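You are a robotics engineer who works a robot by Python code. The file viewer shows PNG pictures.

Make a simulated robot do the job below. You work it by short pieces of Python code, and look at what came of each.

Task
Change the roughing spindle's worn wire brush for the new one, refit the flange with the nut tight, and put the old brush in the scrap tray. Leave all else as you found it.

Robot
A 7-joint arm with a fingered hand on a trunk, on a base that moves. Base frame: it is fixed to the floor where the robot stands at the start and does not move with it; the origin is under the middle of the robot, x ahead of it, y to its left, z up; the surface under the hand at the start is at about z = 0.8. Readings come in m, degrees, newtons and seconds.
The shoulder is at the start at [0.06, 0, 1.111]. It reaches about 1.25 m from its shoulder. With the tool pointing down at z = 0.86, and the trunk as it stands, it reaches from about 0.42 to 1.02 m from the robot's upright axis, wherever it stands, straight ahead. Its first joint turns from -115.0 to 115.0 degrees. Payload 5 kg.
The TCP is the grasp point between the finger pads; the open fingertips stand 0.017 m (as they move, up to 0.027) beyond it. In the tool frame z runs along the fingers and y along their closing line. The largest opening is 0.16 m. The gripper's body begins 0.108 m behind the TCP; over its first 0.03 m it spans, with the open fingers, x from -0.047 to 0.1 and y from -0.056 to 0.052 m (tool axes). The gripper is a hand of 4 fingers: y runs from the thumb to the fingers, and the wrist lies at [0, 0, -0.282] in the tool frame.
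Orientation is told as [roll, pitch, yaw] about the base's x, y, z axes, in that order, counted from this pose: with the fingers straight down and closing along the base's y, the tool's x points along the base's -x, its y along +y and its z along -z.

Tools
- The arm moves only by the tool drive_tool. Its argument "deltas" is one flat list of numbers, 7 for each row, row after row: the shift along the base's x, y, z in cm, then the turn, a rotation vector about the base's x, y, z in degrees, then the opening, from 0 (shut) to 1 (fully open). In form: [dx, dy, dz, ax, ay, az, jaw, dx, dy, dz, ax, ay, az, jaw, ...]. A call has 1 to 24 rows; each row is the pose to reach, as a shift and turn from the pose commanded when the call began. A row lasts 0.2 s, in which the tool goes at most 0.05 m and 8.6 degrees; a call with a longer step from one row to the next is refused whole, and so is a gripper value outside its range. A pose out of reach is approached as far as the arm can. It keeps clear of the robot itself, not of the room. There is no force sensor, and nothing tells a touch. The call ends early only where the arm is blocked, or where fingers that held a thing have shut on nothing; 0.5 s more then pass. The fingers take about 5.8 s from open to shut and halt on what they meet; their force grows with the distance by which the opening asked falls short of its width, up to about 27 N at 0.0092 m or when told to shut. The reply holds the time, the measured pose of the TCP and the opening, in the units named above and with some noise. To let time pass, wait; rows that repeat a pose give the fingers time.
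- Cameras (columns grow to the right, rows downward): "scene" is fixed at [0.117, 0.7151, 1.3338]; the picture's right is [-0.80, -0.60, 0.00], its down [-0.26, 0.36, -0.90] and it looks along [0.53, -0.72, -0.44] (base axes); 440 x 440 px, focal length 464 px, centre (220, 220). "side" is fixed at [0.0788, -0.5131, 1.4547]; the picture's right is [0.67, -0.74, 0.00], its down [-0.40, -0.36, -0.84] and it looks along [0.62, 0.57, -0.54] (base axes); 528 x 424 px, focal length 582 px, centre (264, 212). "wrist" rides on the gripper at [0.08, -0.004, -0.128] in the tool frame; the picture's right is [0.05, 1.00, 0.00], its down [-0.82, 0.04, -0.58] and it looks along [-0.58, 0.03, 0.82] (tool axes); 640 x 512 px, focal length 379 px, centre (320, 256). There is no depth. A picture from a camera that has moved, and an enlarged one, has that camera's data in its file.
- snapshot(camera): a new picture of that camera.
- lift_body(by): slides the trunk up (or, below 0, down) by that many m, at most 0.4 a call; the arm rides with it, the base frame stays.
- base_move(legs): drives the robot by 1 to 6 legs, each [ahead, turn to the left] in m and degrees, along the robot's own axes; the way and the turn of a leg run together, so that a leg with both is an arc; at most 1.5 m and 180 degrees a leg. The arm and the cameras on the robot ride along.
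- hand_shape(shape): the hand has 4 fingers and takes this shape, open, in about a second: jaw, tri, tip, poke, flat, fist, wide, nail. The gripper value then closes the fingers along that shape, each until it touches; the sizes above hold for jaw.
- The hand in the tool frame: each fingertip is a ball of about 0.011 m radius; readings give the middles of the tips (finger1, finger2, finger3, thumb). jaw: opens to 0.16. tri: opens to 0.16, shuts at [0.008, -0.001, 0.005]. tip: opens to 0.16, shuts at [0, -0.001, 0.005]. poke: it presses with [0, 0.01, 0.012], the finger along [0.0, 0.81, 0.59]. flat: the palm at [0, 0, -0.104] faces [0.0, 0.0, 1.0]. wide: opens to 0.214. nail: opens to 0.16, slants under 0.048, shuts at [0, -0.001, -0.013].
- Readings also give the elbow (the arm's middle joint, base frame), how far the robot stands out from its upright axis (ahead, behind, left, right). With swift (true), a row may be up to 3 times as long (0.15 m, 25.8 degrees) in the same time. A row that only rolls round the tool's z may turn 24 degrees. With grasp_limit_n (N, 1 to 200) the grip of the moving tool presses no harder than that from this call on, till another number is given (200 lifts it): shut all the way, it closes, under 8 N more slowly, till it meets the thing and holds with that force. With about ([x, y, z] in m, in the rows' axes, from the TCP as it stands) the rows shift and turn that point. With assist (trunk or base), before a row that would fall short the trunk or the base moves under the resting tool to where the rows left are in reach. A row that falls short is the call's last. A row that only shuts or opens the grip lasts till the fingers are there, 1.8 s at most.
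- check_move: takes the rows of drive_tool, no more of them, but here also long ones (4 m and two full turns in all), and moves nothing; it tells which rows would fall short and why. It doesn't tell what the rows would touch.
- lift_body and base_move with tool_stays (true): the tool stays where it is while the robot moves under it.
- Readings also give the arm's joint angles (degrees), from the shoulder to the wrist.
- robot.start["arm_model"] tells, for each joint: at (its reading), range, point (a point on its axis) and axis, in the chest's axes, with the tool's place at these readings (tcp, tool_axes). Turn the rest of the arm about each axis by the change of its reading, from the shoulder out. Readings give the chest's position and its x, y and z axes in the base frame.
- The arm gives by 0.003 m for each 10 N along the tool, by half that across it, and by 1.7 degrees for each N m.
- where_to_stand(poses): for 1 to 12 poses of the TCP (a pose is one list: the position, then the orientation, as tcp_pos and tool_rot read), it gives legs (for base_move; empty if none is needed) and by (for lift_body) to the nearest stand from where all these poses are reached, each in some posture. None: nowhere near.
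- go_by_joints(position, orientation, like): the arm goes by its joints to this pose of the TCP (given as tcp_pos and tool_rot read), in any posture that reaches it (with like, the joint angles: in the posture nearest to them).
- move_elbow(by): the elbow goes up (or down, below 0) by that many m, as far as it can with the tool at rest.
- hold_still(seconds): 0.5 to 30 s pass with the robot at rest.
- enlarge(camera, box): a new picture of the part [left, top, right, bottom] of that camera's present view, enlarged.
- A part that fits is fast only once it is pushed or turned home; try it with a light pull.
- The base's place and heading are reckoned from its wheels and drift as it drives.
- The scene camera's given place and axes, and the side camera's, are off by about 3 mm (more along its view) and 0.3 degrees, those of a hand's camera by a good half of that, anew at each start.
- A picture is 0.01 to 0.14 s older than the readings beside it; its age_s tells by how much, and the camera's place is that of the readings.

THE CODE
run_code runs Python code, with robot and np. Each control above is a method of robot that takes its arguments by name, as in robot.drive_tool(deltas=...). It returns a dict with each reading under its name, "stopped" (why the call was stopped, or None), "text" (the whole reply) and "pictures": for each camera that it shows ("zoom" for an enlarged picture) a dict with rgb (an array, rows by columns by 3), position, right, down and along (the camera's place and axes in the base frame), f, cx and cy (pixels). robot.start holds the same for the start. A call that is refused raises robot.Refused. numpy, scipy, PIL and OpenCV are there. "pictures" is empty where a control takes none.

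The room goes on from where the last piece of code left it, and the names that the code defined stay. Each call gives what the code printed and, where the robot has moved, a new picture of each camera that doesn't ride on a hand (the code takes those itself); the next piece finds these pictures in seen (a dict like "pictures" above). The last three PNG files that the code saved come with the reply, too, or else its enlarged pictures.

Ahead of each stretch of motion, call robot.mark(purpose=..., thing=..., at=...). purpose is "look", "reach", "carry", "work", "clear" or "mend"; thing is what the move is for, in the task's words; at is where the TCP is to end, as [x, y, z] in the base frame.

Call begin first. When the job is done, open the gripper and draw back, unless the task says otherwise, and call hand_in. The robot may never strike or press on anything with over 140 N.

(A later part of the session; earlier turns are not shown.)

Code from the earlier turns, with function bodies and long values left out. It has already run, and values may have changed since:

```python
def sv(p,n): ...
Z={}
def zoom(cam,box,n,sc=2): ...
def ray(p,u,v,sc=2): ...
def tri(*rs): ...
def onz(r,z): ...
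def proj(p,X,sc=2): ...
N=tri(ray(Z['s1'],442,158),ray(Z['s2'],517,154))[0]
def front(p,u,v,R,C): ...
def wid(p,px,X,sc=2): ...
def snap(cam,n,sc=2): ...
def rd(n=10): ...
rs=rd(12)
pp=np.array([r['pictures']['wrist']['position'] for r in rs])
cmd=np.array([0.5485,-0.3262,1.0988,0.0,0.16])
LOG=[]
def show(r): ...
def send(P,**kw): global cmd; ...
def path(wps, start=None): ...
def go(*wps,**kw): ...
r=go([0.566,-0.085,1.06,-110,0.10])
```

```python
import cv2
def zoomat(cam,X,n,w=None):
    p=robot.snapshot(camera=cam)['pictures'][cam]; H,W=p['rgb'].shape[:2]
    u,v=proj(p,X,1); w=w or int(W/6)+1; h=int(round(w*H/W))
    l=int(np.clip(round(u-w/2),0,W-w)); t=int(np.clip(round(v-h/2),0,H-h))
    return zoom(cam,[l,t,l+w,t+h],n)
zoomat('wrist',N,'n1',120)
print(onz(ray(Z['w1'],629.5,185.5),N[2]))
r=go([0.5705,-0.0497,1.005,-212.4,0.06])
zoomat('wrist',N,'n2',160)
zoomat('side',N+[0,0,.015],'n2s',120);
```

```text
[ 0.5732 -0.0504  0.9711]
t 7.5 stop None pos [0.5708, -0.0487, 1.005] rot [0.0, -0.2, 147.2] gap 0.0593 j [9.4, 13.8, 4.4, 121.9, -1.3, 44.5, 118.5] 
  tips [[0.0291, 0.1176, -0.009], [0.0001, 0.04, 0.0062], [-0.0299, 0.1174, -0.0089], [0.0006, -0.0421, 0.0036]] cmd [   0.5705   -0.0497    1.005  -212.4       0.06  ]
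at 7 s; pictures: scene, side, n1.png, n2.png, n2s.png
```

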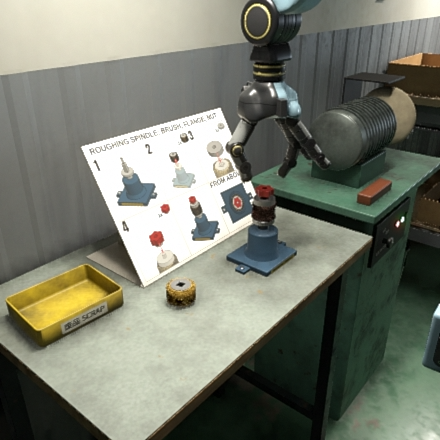

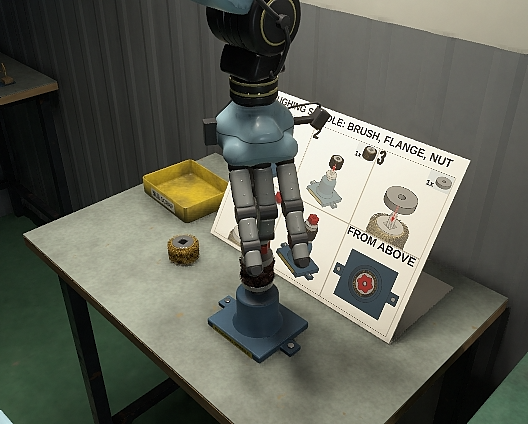

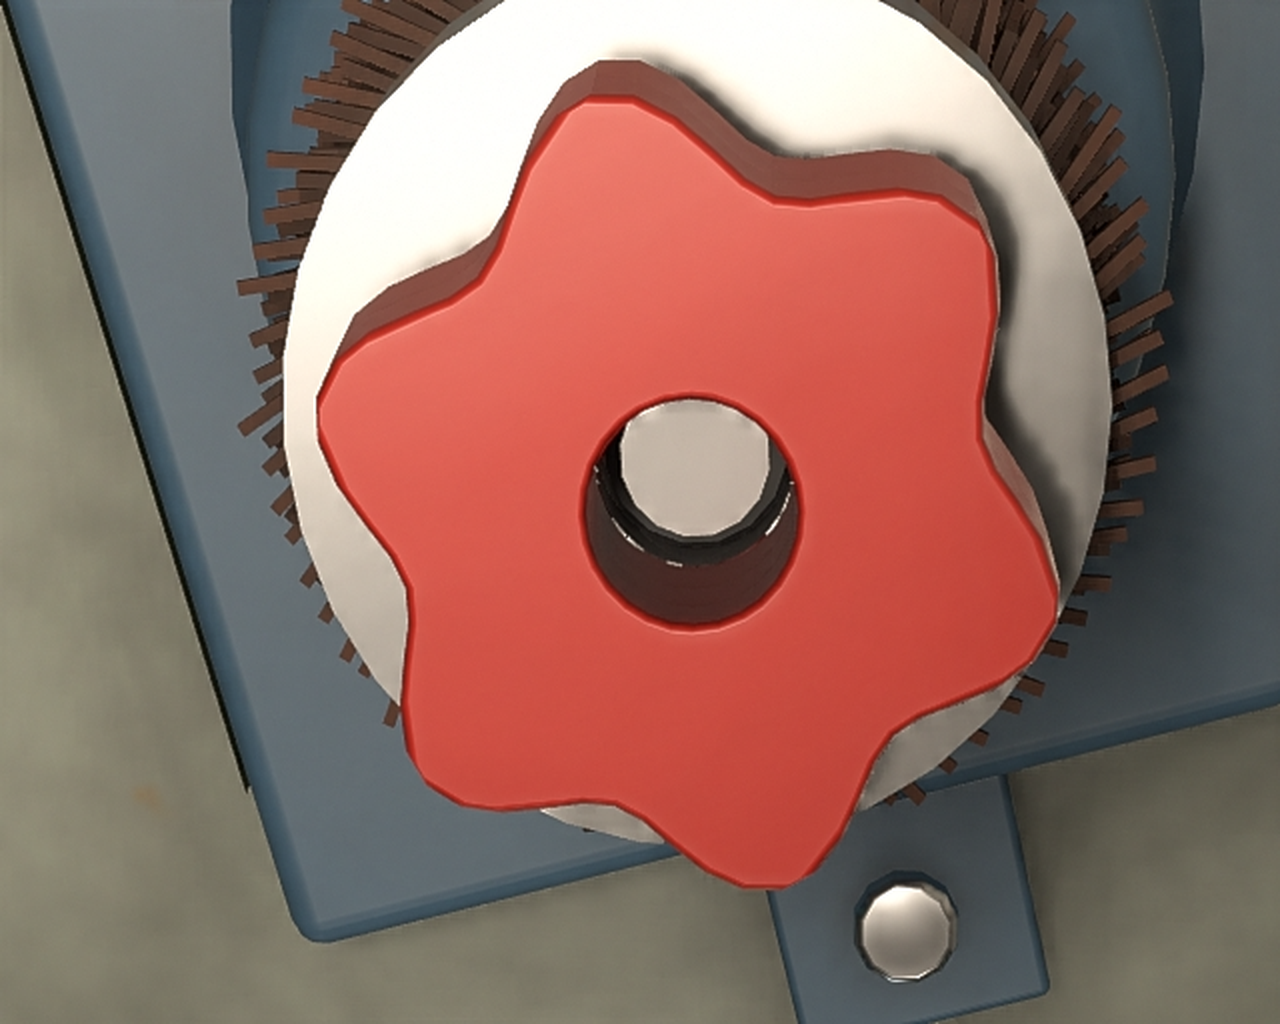

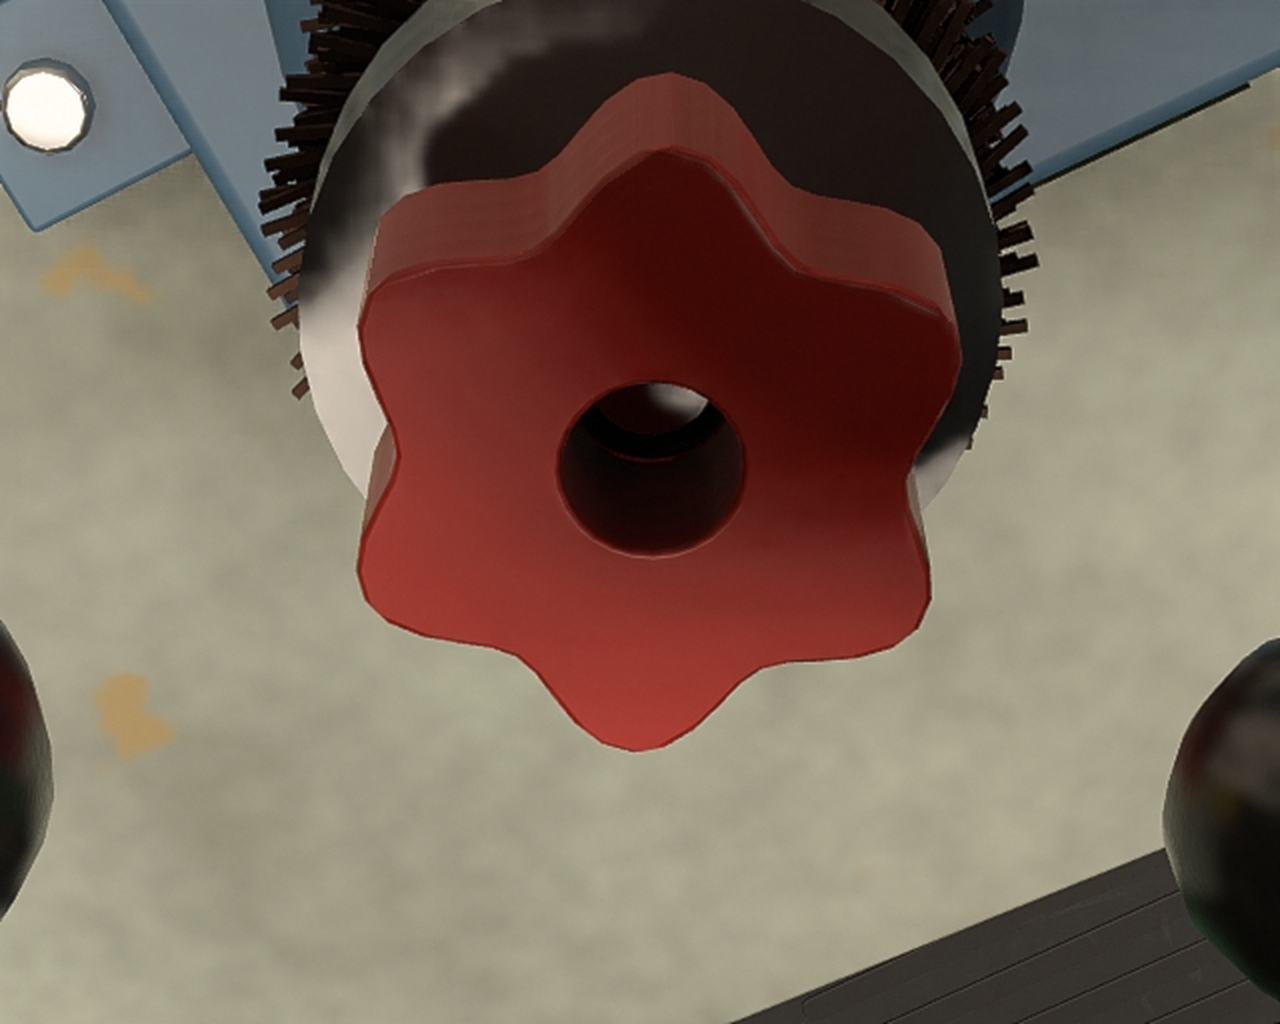

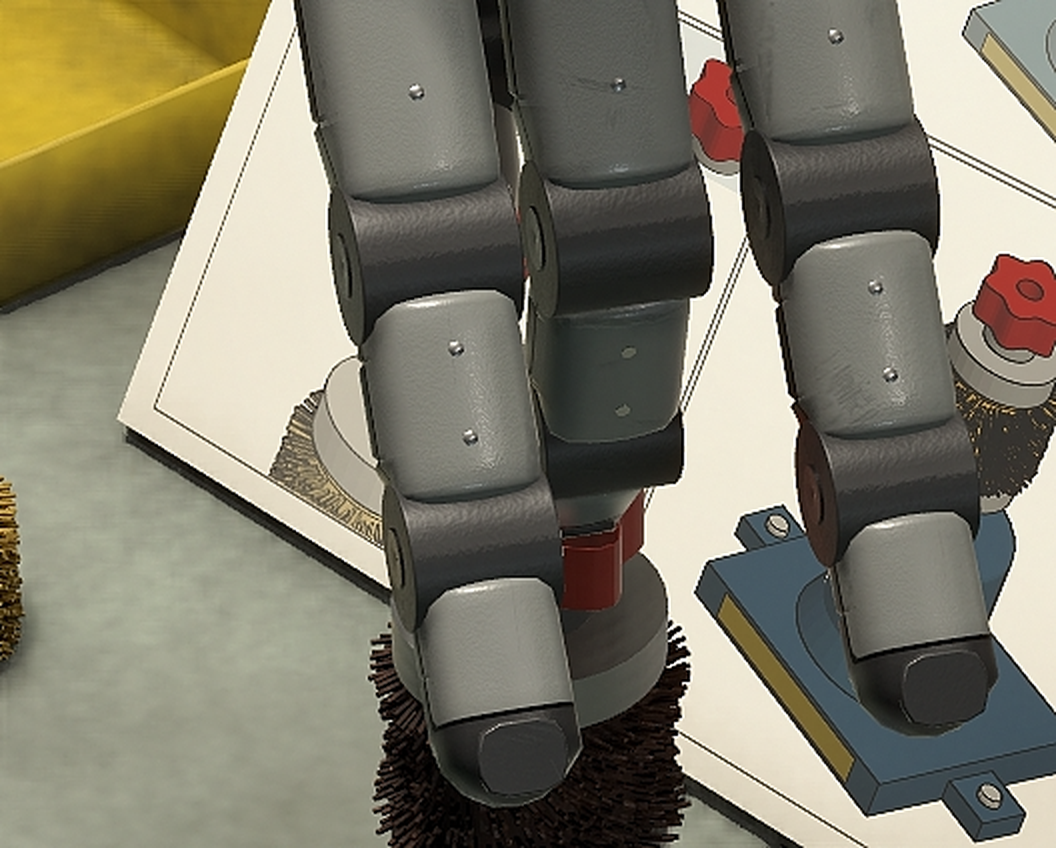

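```python
print(tri(ray(Z['n1'],692,513),ray(Z['n2'],652,468)))
V={'n1':[(775,203),(980,432),(898,730),(610,802),(409,590),(482,277)],'n2':[(795,265),(907,482),(762,668),(522,657),(398,452),(540,248)]}
for z in [0.969,0.971,0.973]:
  for n in V:
    P=np.array([onz(ray(Z[n],*c),z) for c in V[n]]); c=P.mean(0); d=P-c
    print(z,n,c,np.linalg.norm(d,axis=1).mean(),((np.degrees(np.arctan2(d[:,1],d[:,0]))+30)%60-30).mean())
for n in ['w0','n1','n2']: print({k:v for k,v in Z[n].items() if k!='rgb'})
print('bolt',tri(ray(Z['w0'],1018,231),ray(Z['n1'],906,931)))
print('stud',[onz(ray(Z['n1'],695,455),z) for z in (0.955,0.96,0.965)])
snap('wrist','w2'); zoomat('scene',N+[0,0,.02],'n2c',100);
```

```text
(array([ 0.5726, -0.0512,  0.9703]), [0.0007, 0.0007])
0.969 n1 [ 0.5731 -0.051   0.969 ] 0.014965103505601032 -2.9007504987482853
0.969 n2 [ 0.5714 -0.0514  0.969 ] 0.015088135004318834 -3.175513781016259
0.971 n1 [ 0.5732 -0.0506  0.971 ] 0.014828060433205408 -2.900750498748385
0.971 n2 [ 0.5723 -0.0519  0.971 ] 0.014905580436813448 -3.1755137810163325
0.973 n1 [ 0.5734 -0.0502  0.973 ] 0.014691017360809822 -2.9007504987483617
0.973 n2 [ 0.5731 -0.0523  0.973 ] 0.014723025869308091 -3.1755137810163414
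{'position': array([ 0.4672, -0.3292,  1.2263]), 'right': array([-0.0523,  0.9987,  0.002 ]), 'down': array([0.8152, 0.0415, 0.5778]), 'along': array([ 0.5769,  0.0319, -0.8161]), 'f': 379.3, 'cx': 320.0, 'cy': 256.0, 'age_s': 0.113}
{'position': array([ 0.5893, -0.0071,  1.1874]), 'right': array([ 0.957 , -0.2903, -0.0002]), 'down': array([-0.2368, -0.7809,  0.578 ]), 'along': array([-0.1679, -0.5531, -0.816 ]), 'f': 2023.2, 'cx': 373.3, 'cy': 1125.3, 'age_s': 0.098}
{'position': array([ 0.6403, -0.0894,  1.1343]), 'right': array([-0.4988, -0.8667, -0.0023]), 'down': array([-0.706 ,  0.4047,  0.5812]), 'along': array([-0.5028,  0.2915, -0.8137]), 'f': 1517.4, 'cx': 312.0, 'cy': 504.0, 'age_s': 0.1}
bolt (array([ 0.5685, -0.1225,  0.8119]), [0.0011, 0.0011])
stud [array([ 0.573 , -0.0511,  0.955 ]), array([ 0.5734, -0.0501,  0.96  ]), array([ 0.5737, -0.0492,  0.965 ])]
at 7 s; pictures: w2.png, n2c.png
```

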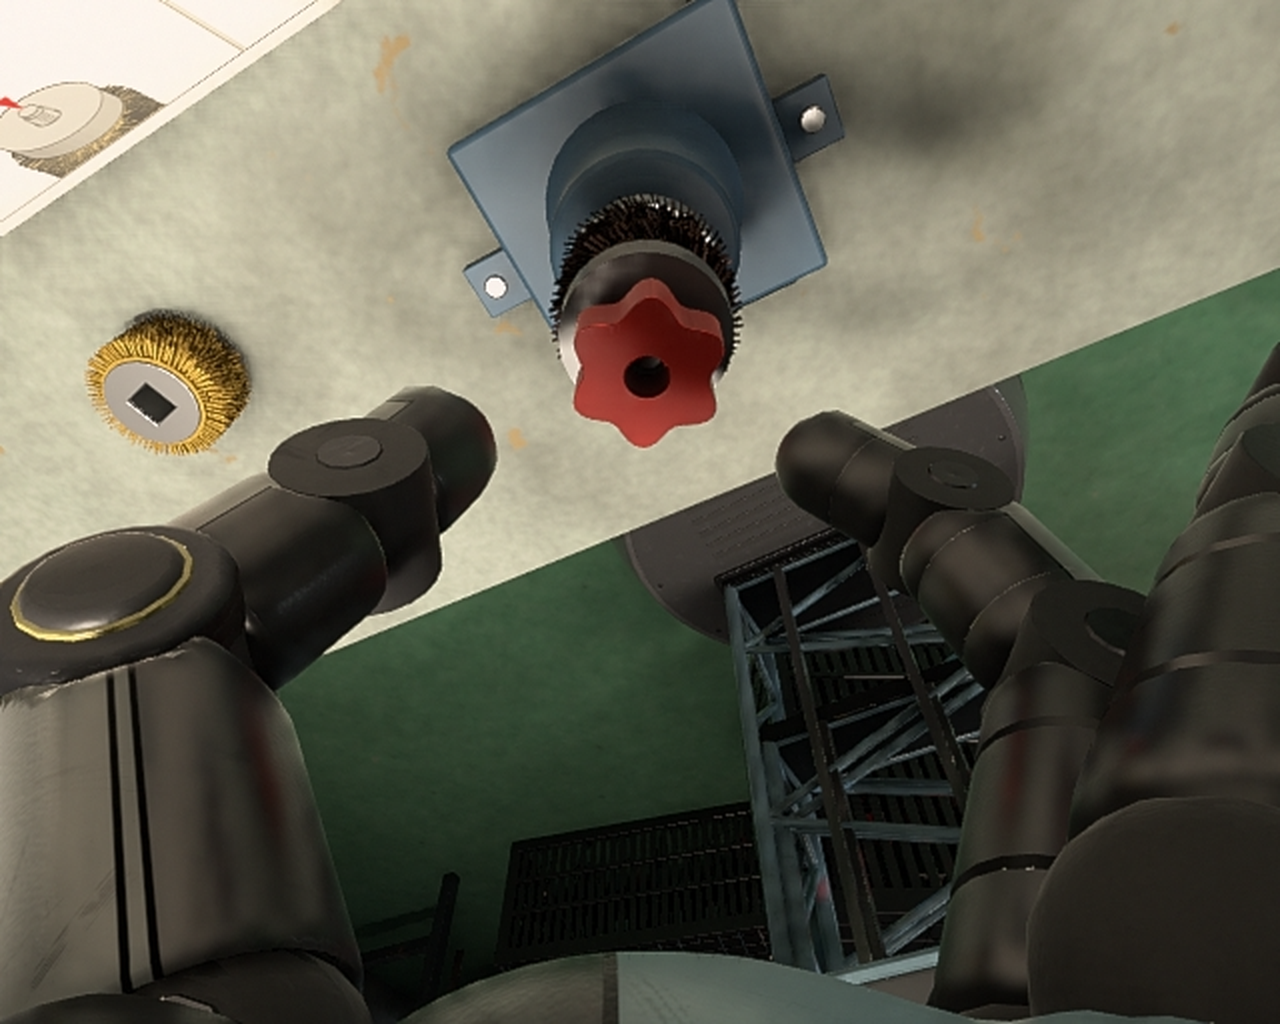

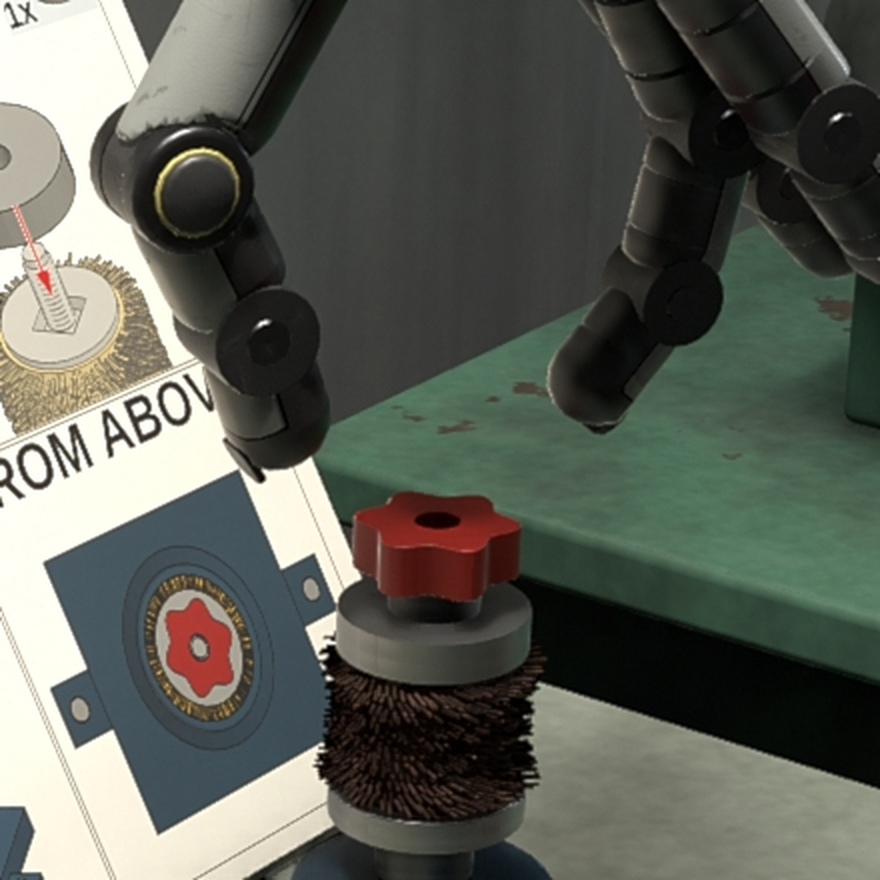

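```python
AX=np.array([0.5723,-0.0509])
robot.mark(purpose='reach',thing='nut',at=[*AX,0.969])
r=go([*AX,0.969,-213,0.046,.012],[*AX,0.969,-213,0.0])
zoomat('wrist',N,'n3',200); zoomat('scene',N,'n3c',74);
```

```text
t 10.9 stop None pos [0.5724, -0.0513, 0.9671] rot [0.3, 0.1, 146.9] gap 0.0284 j [8.6, 17.0, 3.6, 123.2, -2.2, 39.9, 119.6] 
  tips [[0.0295, 0.0968, 0.0029], [-0.0002, 0.0237, 0.0064], [-0.0306, 0.0972, 0.0037], [0.0, -0.025, 0.0029]] cmd [   0.5723   -0.0509    0.969  -213.        0.    ]
at 11 s; pictures: scene, side, n3.png, n3c.png
```

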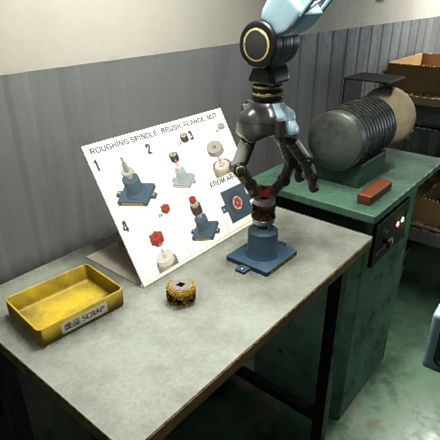

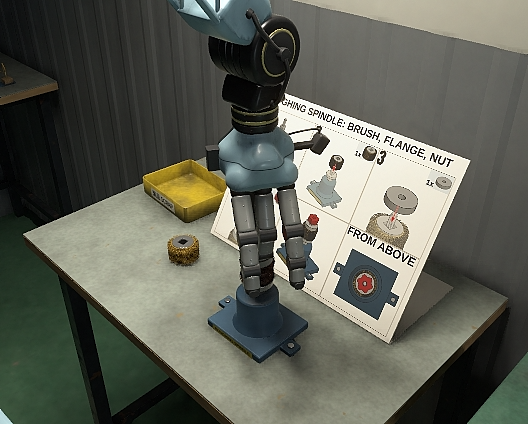

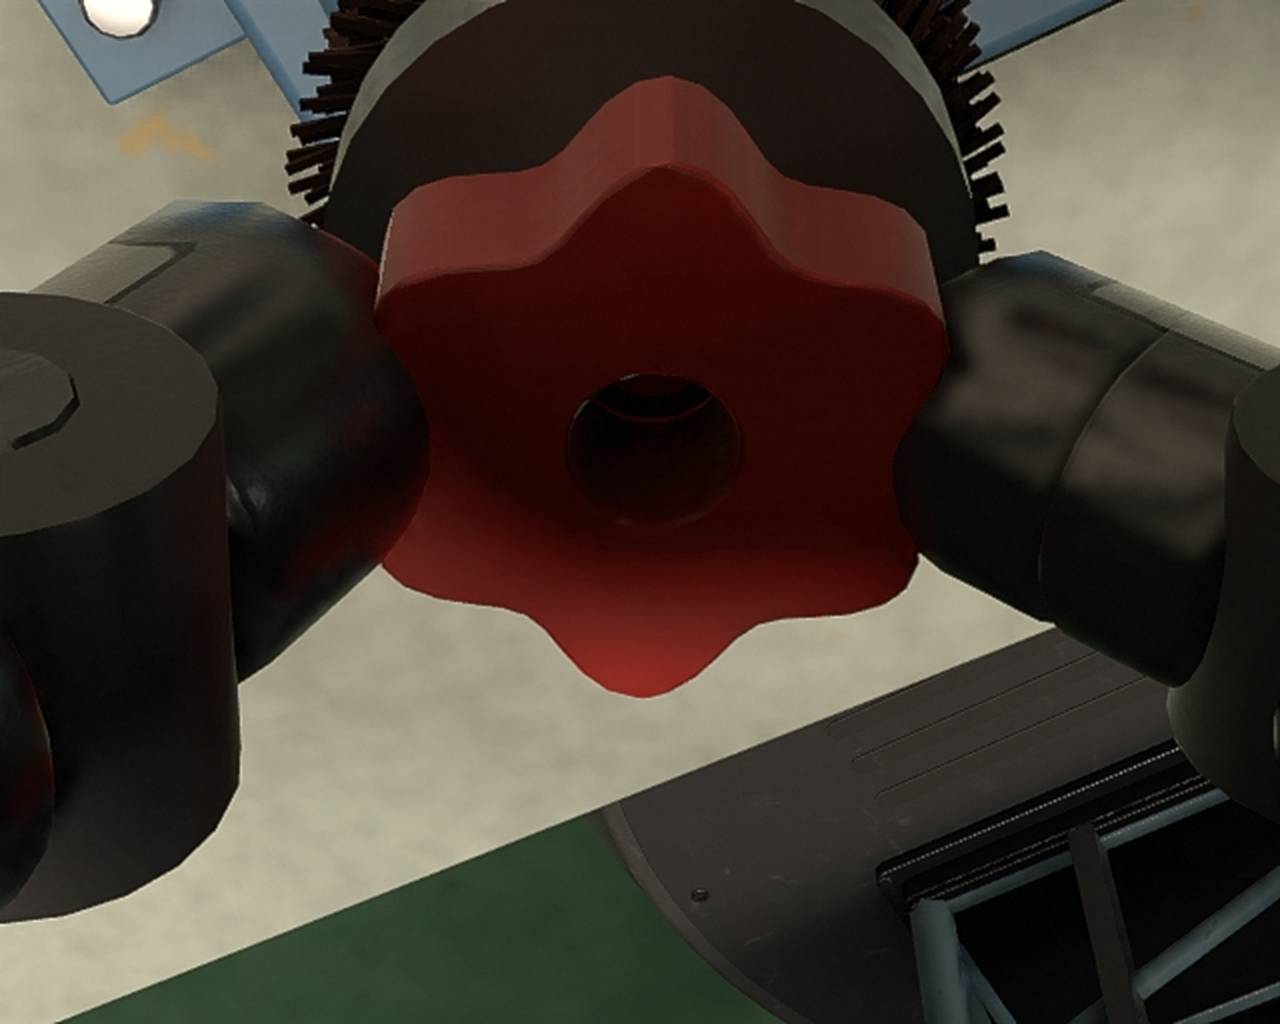

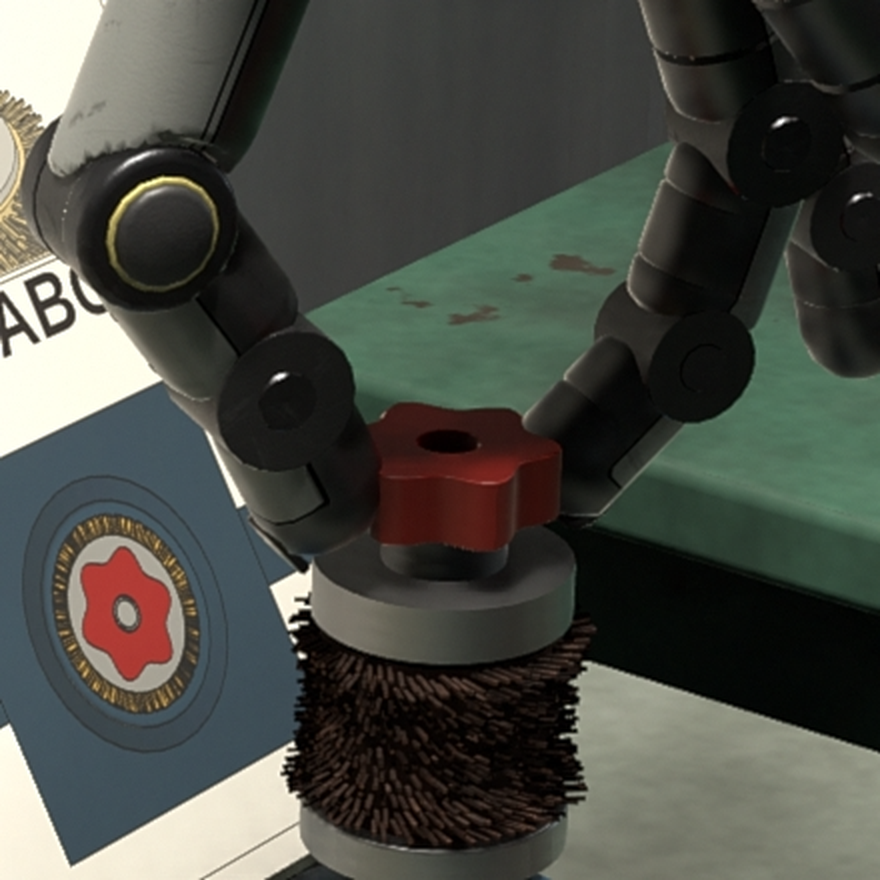

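```python
robot.mark(purpose='work',thing='nut',at=[*AX,0.9695])
r=go([*AX,0.969,-193,0.0,.04,7],[*AX,0.9693,-153,0.0,.04,8.4])
zoomat('wrist',N,'n4',200); zoomat('scene',N,'n4c',74);zoom('side',[214,228,302,299],'n4s');
```

```text
t 12.9 stop None pos [0.5719, -0.0517, 0.9672] rot [0.1, -0.1, -153.0] gap 0.0284 j [19.9, 17.5, 16.3, 123.4, -7.8, 40.0, 64.7] 
  tips [[0.0294, 0.0938, 0.0054], [-0.0002, 0.0237, 0.0064], [-0.0306, 0.094, 0.0045], [0.0, -0.025, 0.0029]] cmd [   0.5723   -0.0509    0.9693 -153.        0.    ]
at 13 s; pictures: scene, side, n4.png, n4c.png, n4s.png
```

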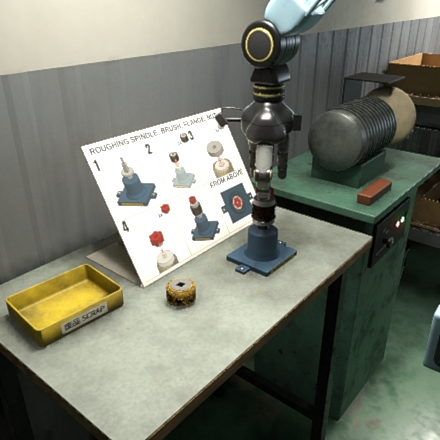

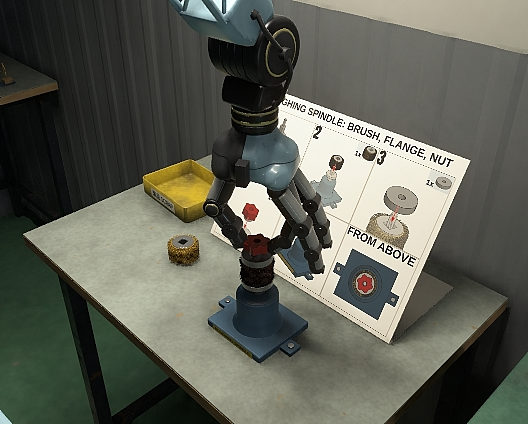

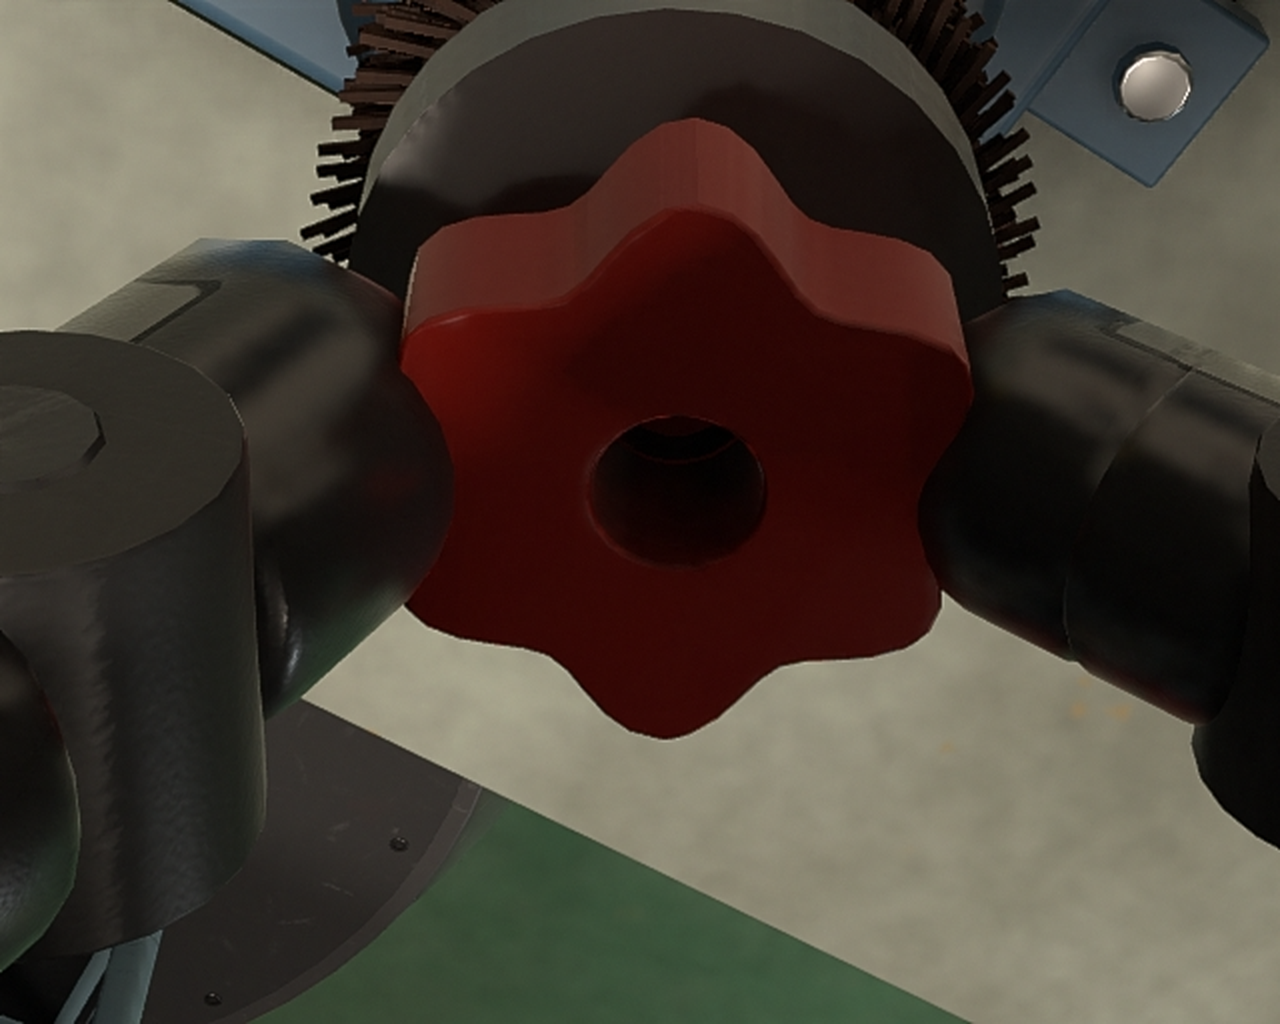

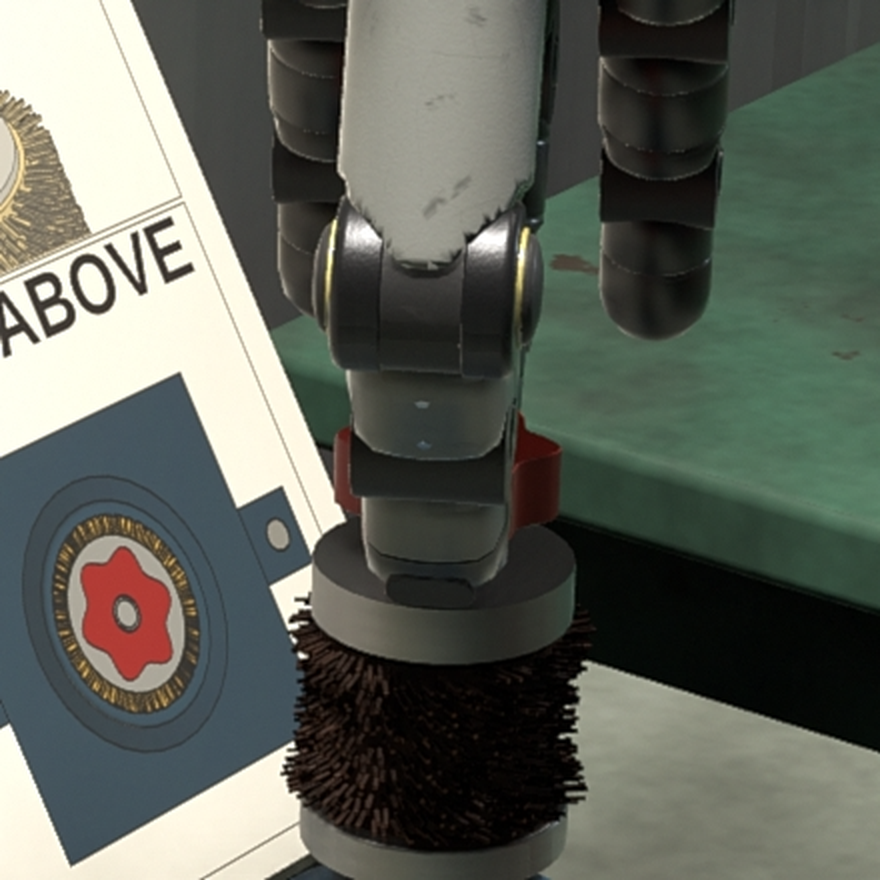

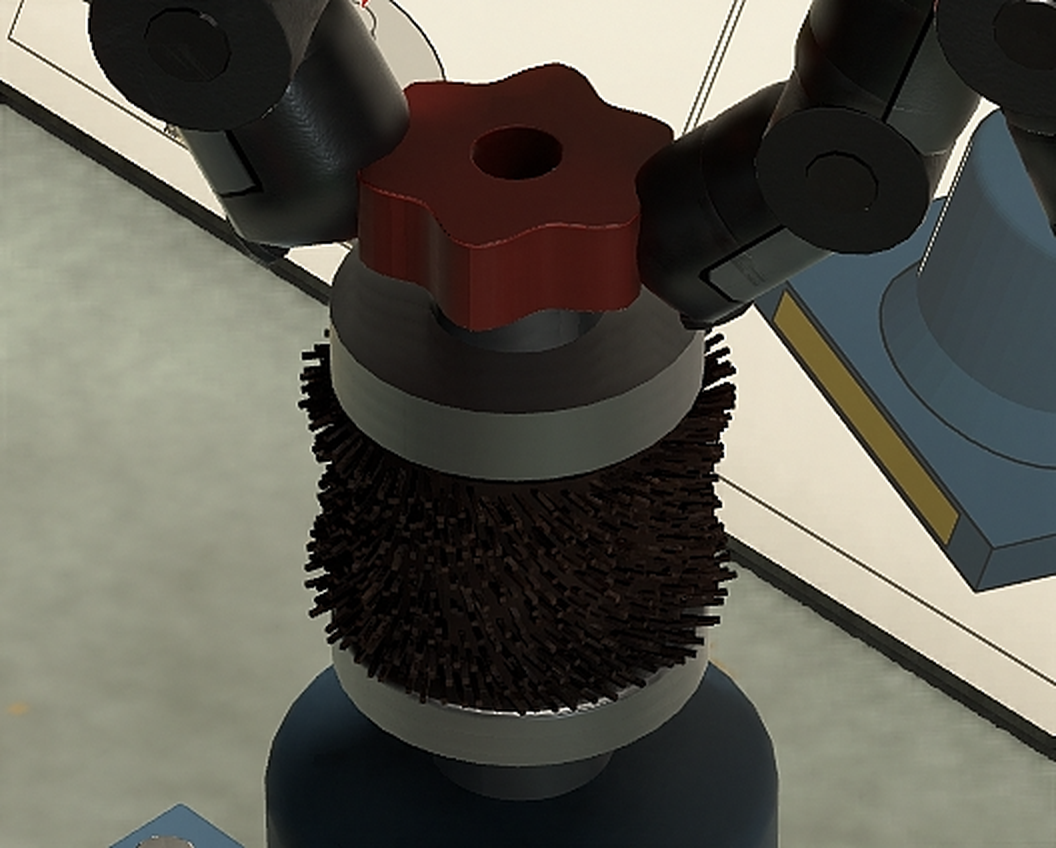

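```python
r=go([*AX,0.9693,87,0.0,.04,22])
def wz(n,box=[222,176,422,336]): return zoom('wrist',box,n)
print(Z['n4']['cx'],Z['n4']['cy'],Z['n4']['f'])
wz('n5',[222,160,422,320]); zoom('scene',[228,175,301,248],'n5c');zoom('side',[214,228,302,299],'n5s');
```

```text
t 15.7 stop None pos [0.5726, -0.0497, 0.9687] rot [0.2, 0.1, 87.3] gap 0.0283 j [61.7, 36.7, 70.9, 123.1, -44.9, 53.2, -141.3] 
  tips [[0.0294, 0.0938, 0.0054], [-0.0002, 0.0237, 0.0064], [-0.0306, 0.094, 0.0045], [0.0005, -0.0259, 0.0029]] cmd [ 0.5723 -0.0509  0.9693 87.      0.    ]
332.8 313.6 1213.9
at 16 s; pictures: scene, side, n5.png, n5c.png, n5s.png
```

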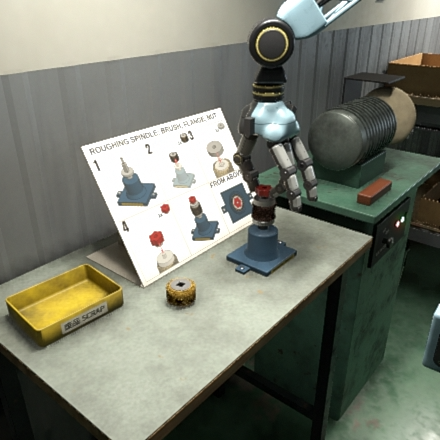

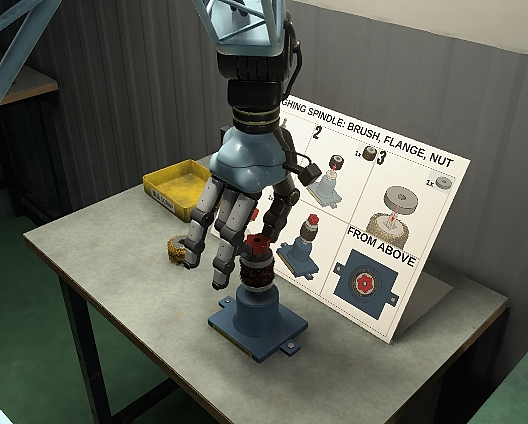

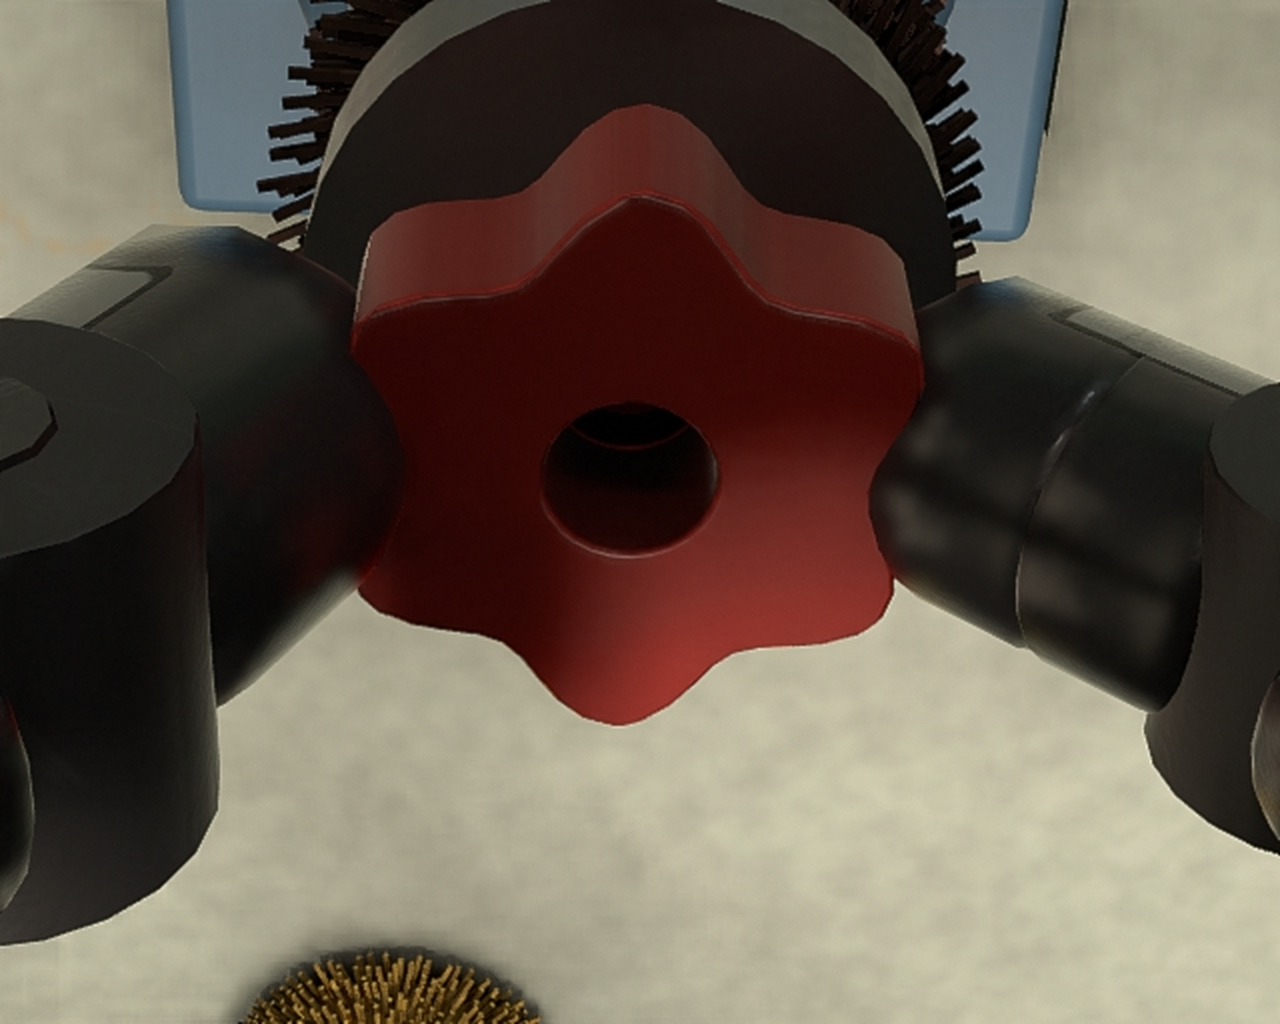

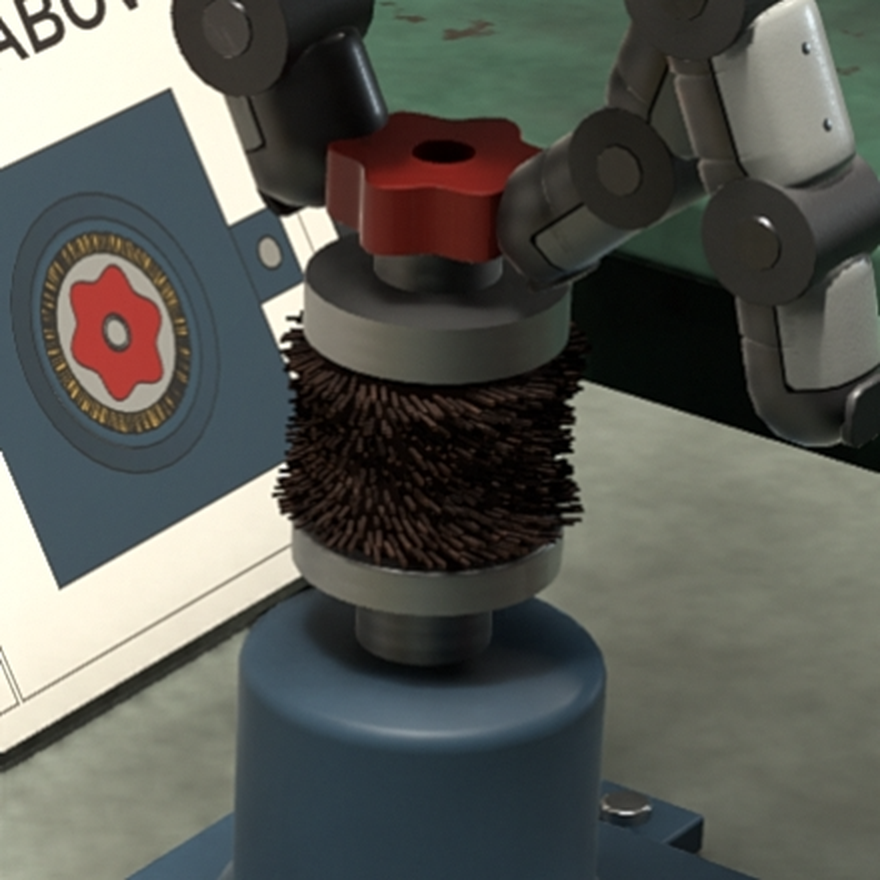

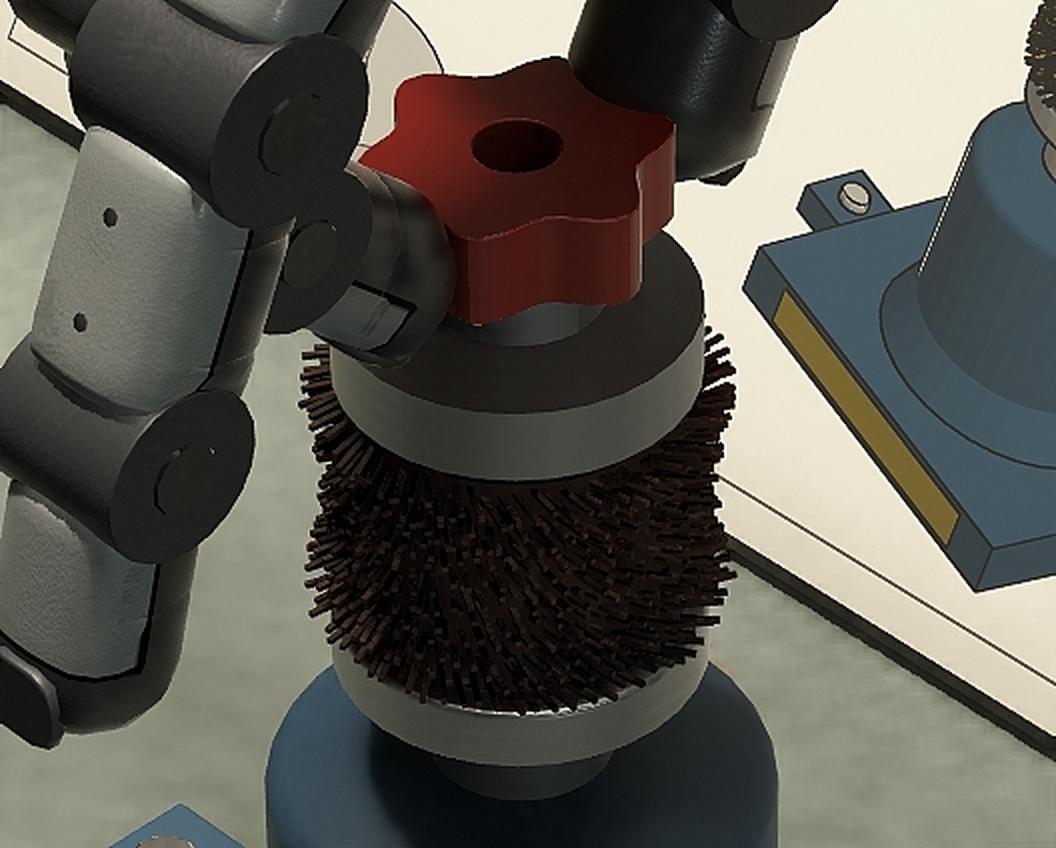

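```python
turned=300.0
def unscrew(a0=-273,a1=87):
    global turned
    z=0.969+turned/360*0.0015
    robot.mark(purpose='work',thing='nut',at=[*AX,z+0.0015])
    y=cmd[3]
    r=go([*cmd[:4],0.049],[*AX,z,y-8,0.049],[*AX,z,a0,0.049,.04,23.5],[*AX,z,a0,0.0])
    if r['stopped'] or abs(r['finger_gap']-0.0284)>0.002: print('check grip'); return r
    r=go([*AX,z+0.001,a0+8,0.0],[*AX,z+0.001,a1,0.0,.04,22.1])
    turned+=a1-a0
    return r
r=unscrew()
wz('n6',[222,160,422,320]); zoom('scene',[228,175,301,248],'n6c');zoom('side',[214,228,302,299],'n6s');
```

```text
t 23.6 stop None pos [0.5724, -0.0496, 0.97] rot [0.0, -0.1, 87.3] gap 0.0292 j [-3.7, 17.1, -10.7, 123.2, 5.1, 40.1, 172.4] 
  tips [[0.0293, 0.1106, -0.0036], [-0.0002, 0.0237, 0.0064], [-0.0305, 0.1068, -0.0009], [0.0005, -0.0259, 0.0029]] cmd [   0.5723   -0.0509    0.9702 -273.        0.    ]
t 27.8 stop None pos [0.5736, -0.0503, 0.9705] rot [-0.1, 0.1, 87.6] gap 0.0293 j [58.9, 32.2, 65.9, 123.1, -39.7, 50.0, -146.0] 
  tips [[0.0299, 0.0953, 0.0047], [-0.0002, 0.0237, 0.0064], [-0.0297, 0.1086, -0.0002], [-0.0009, -0.0249, 0.0028]] cmd [ 0.5723 -0.0509  0.9712 87.      0.    ]
at 28 s; pictures: scene, side, n6.png, n6c.png, n6s.png
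```

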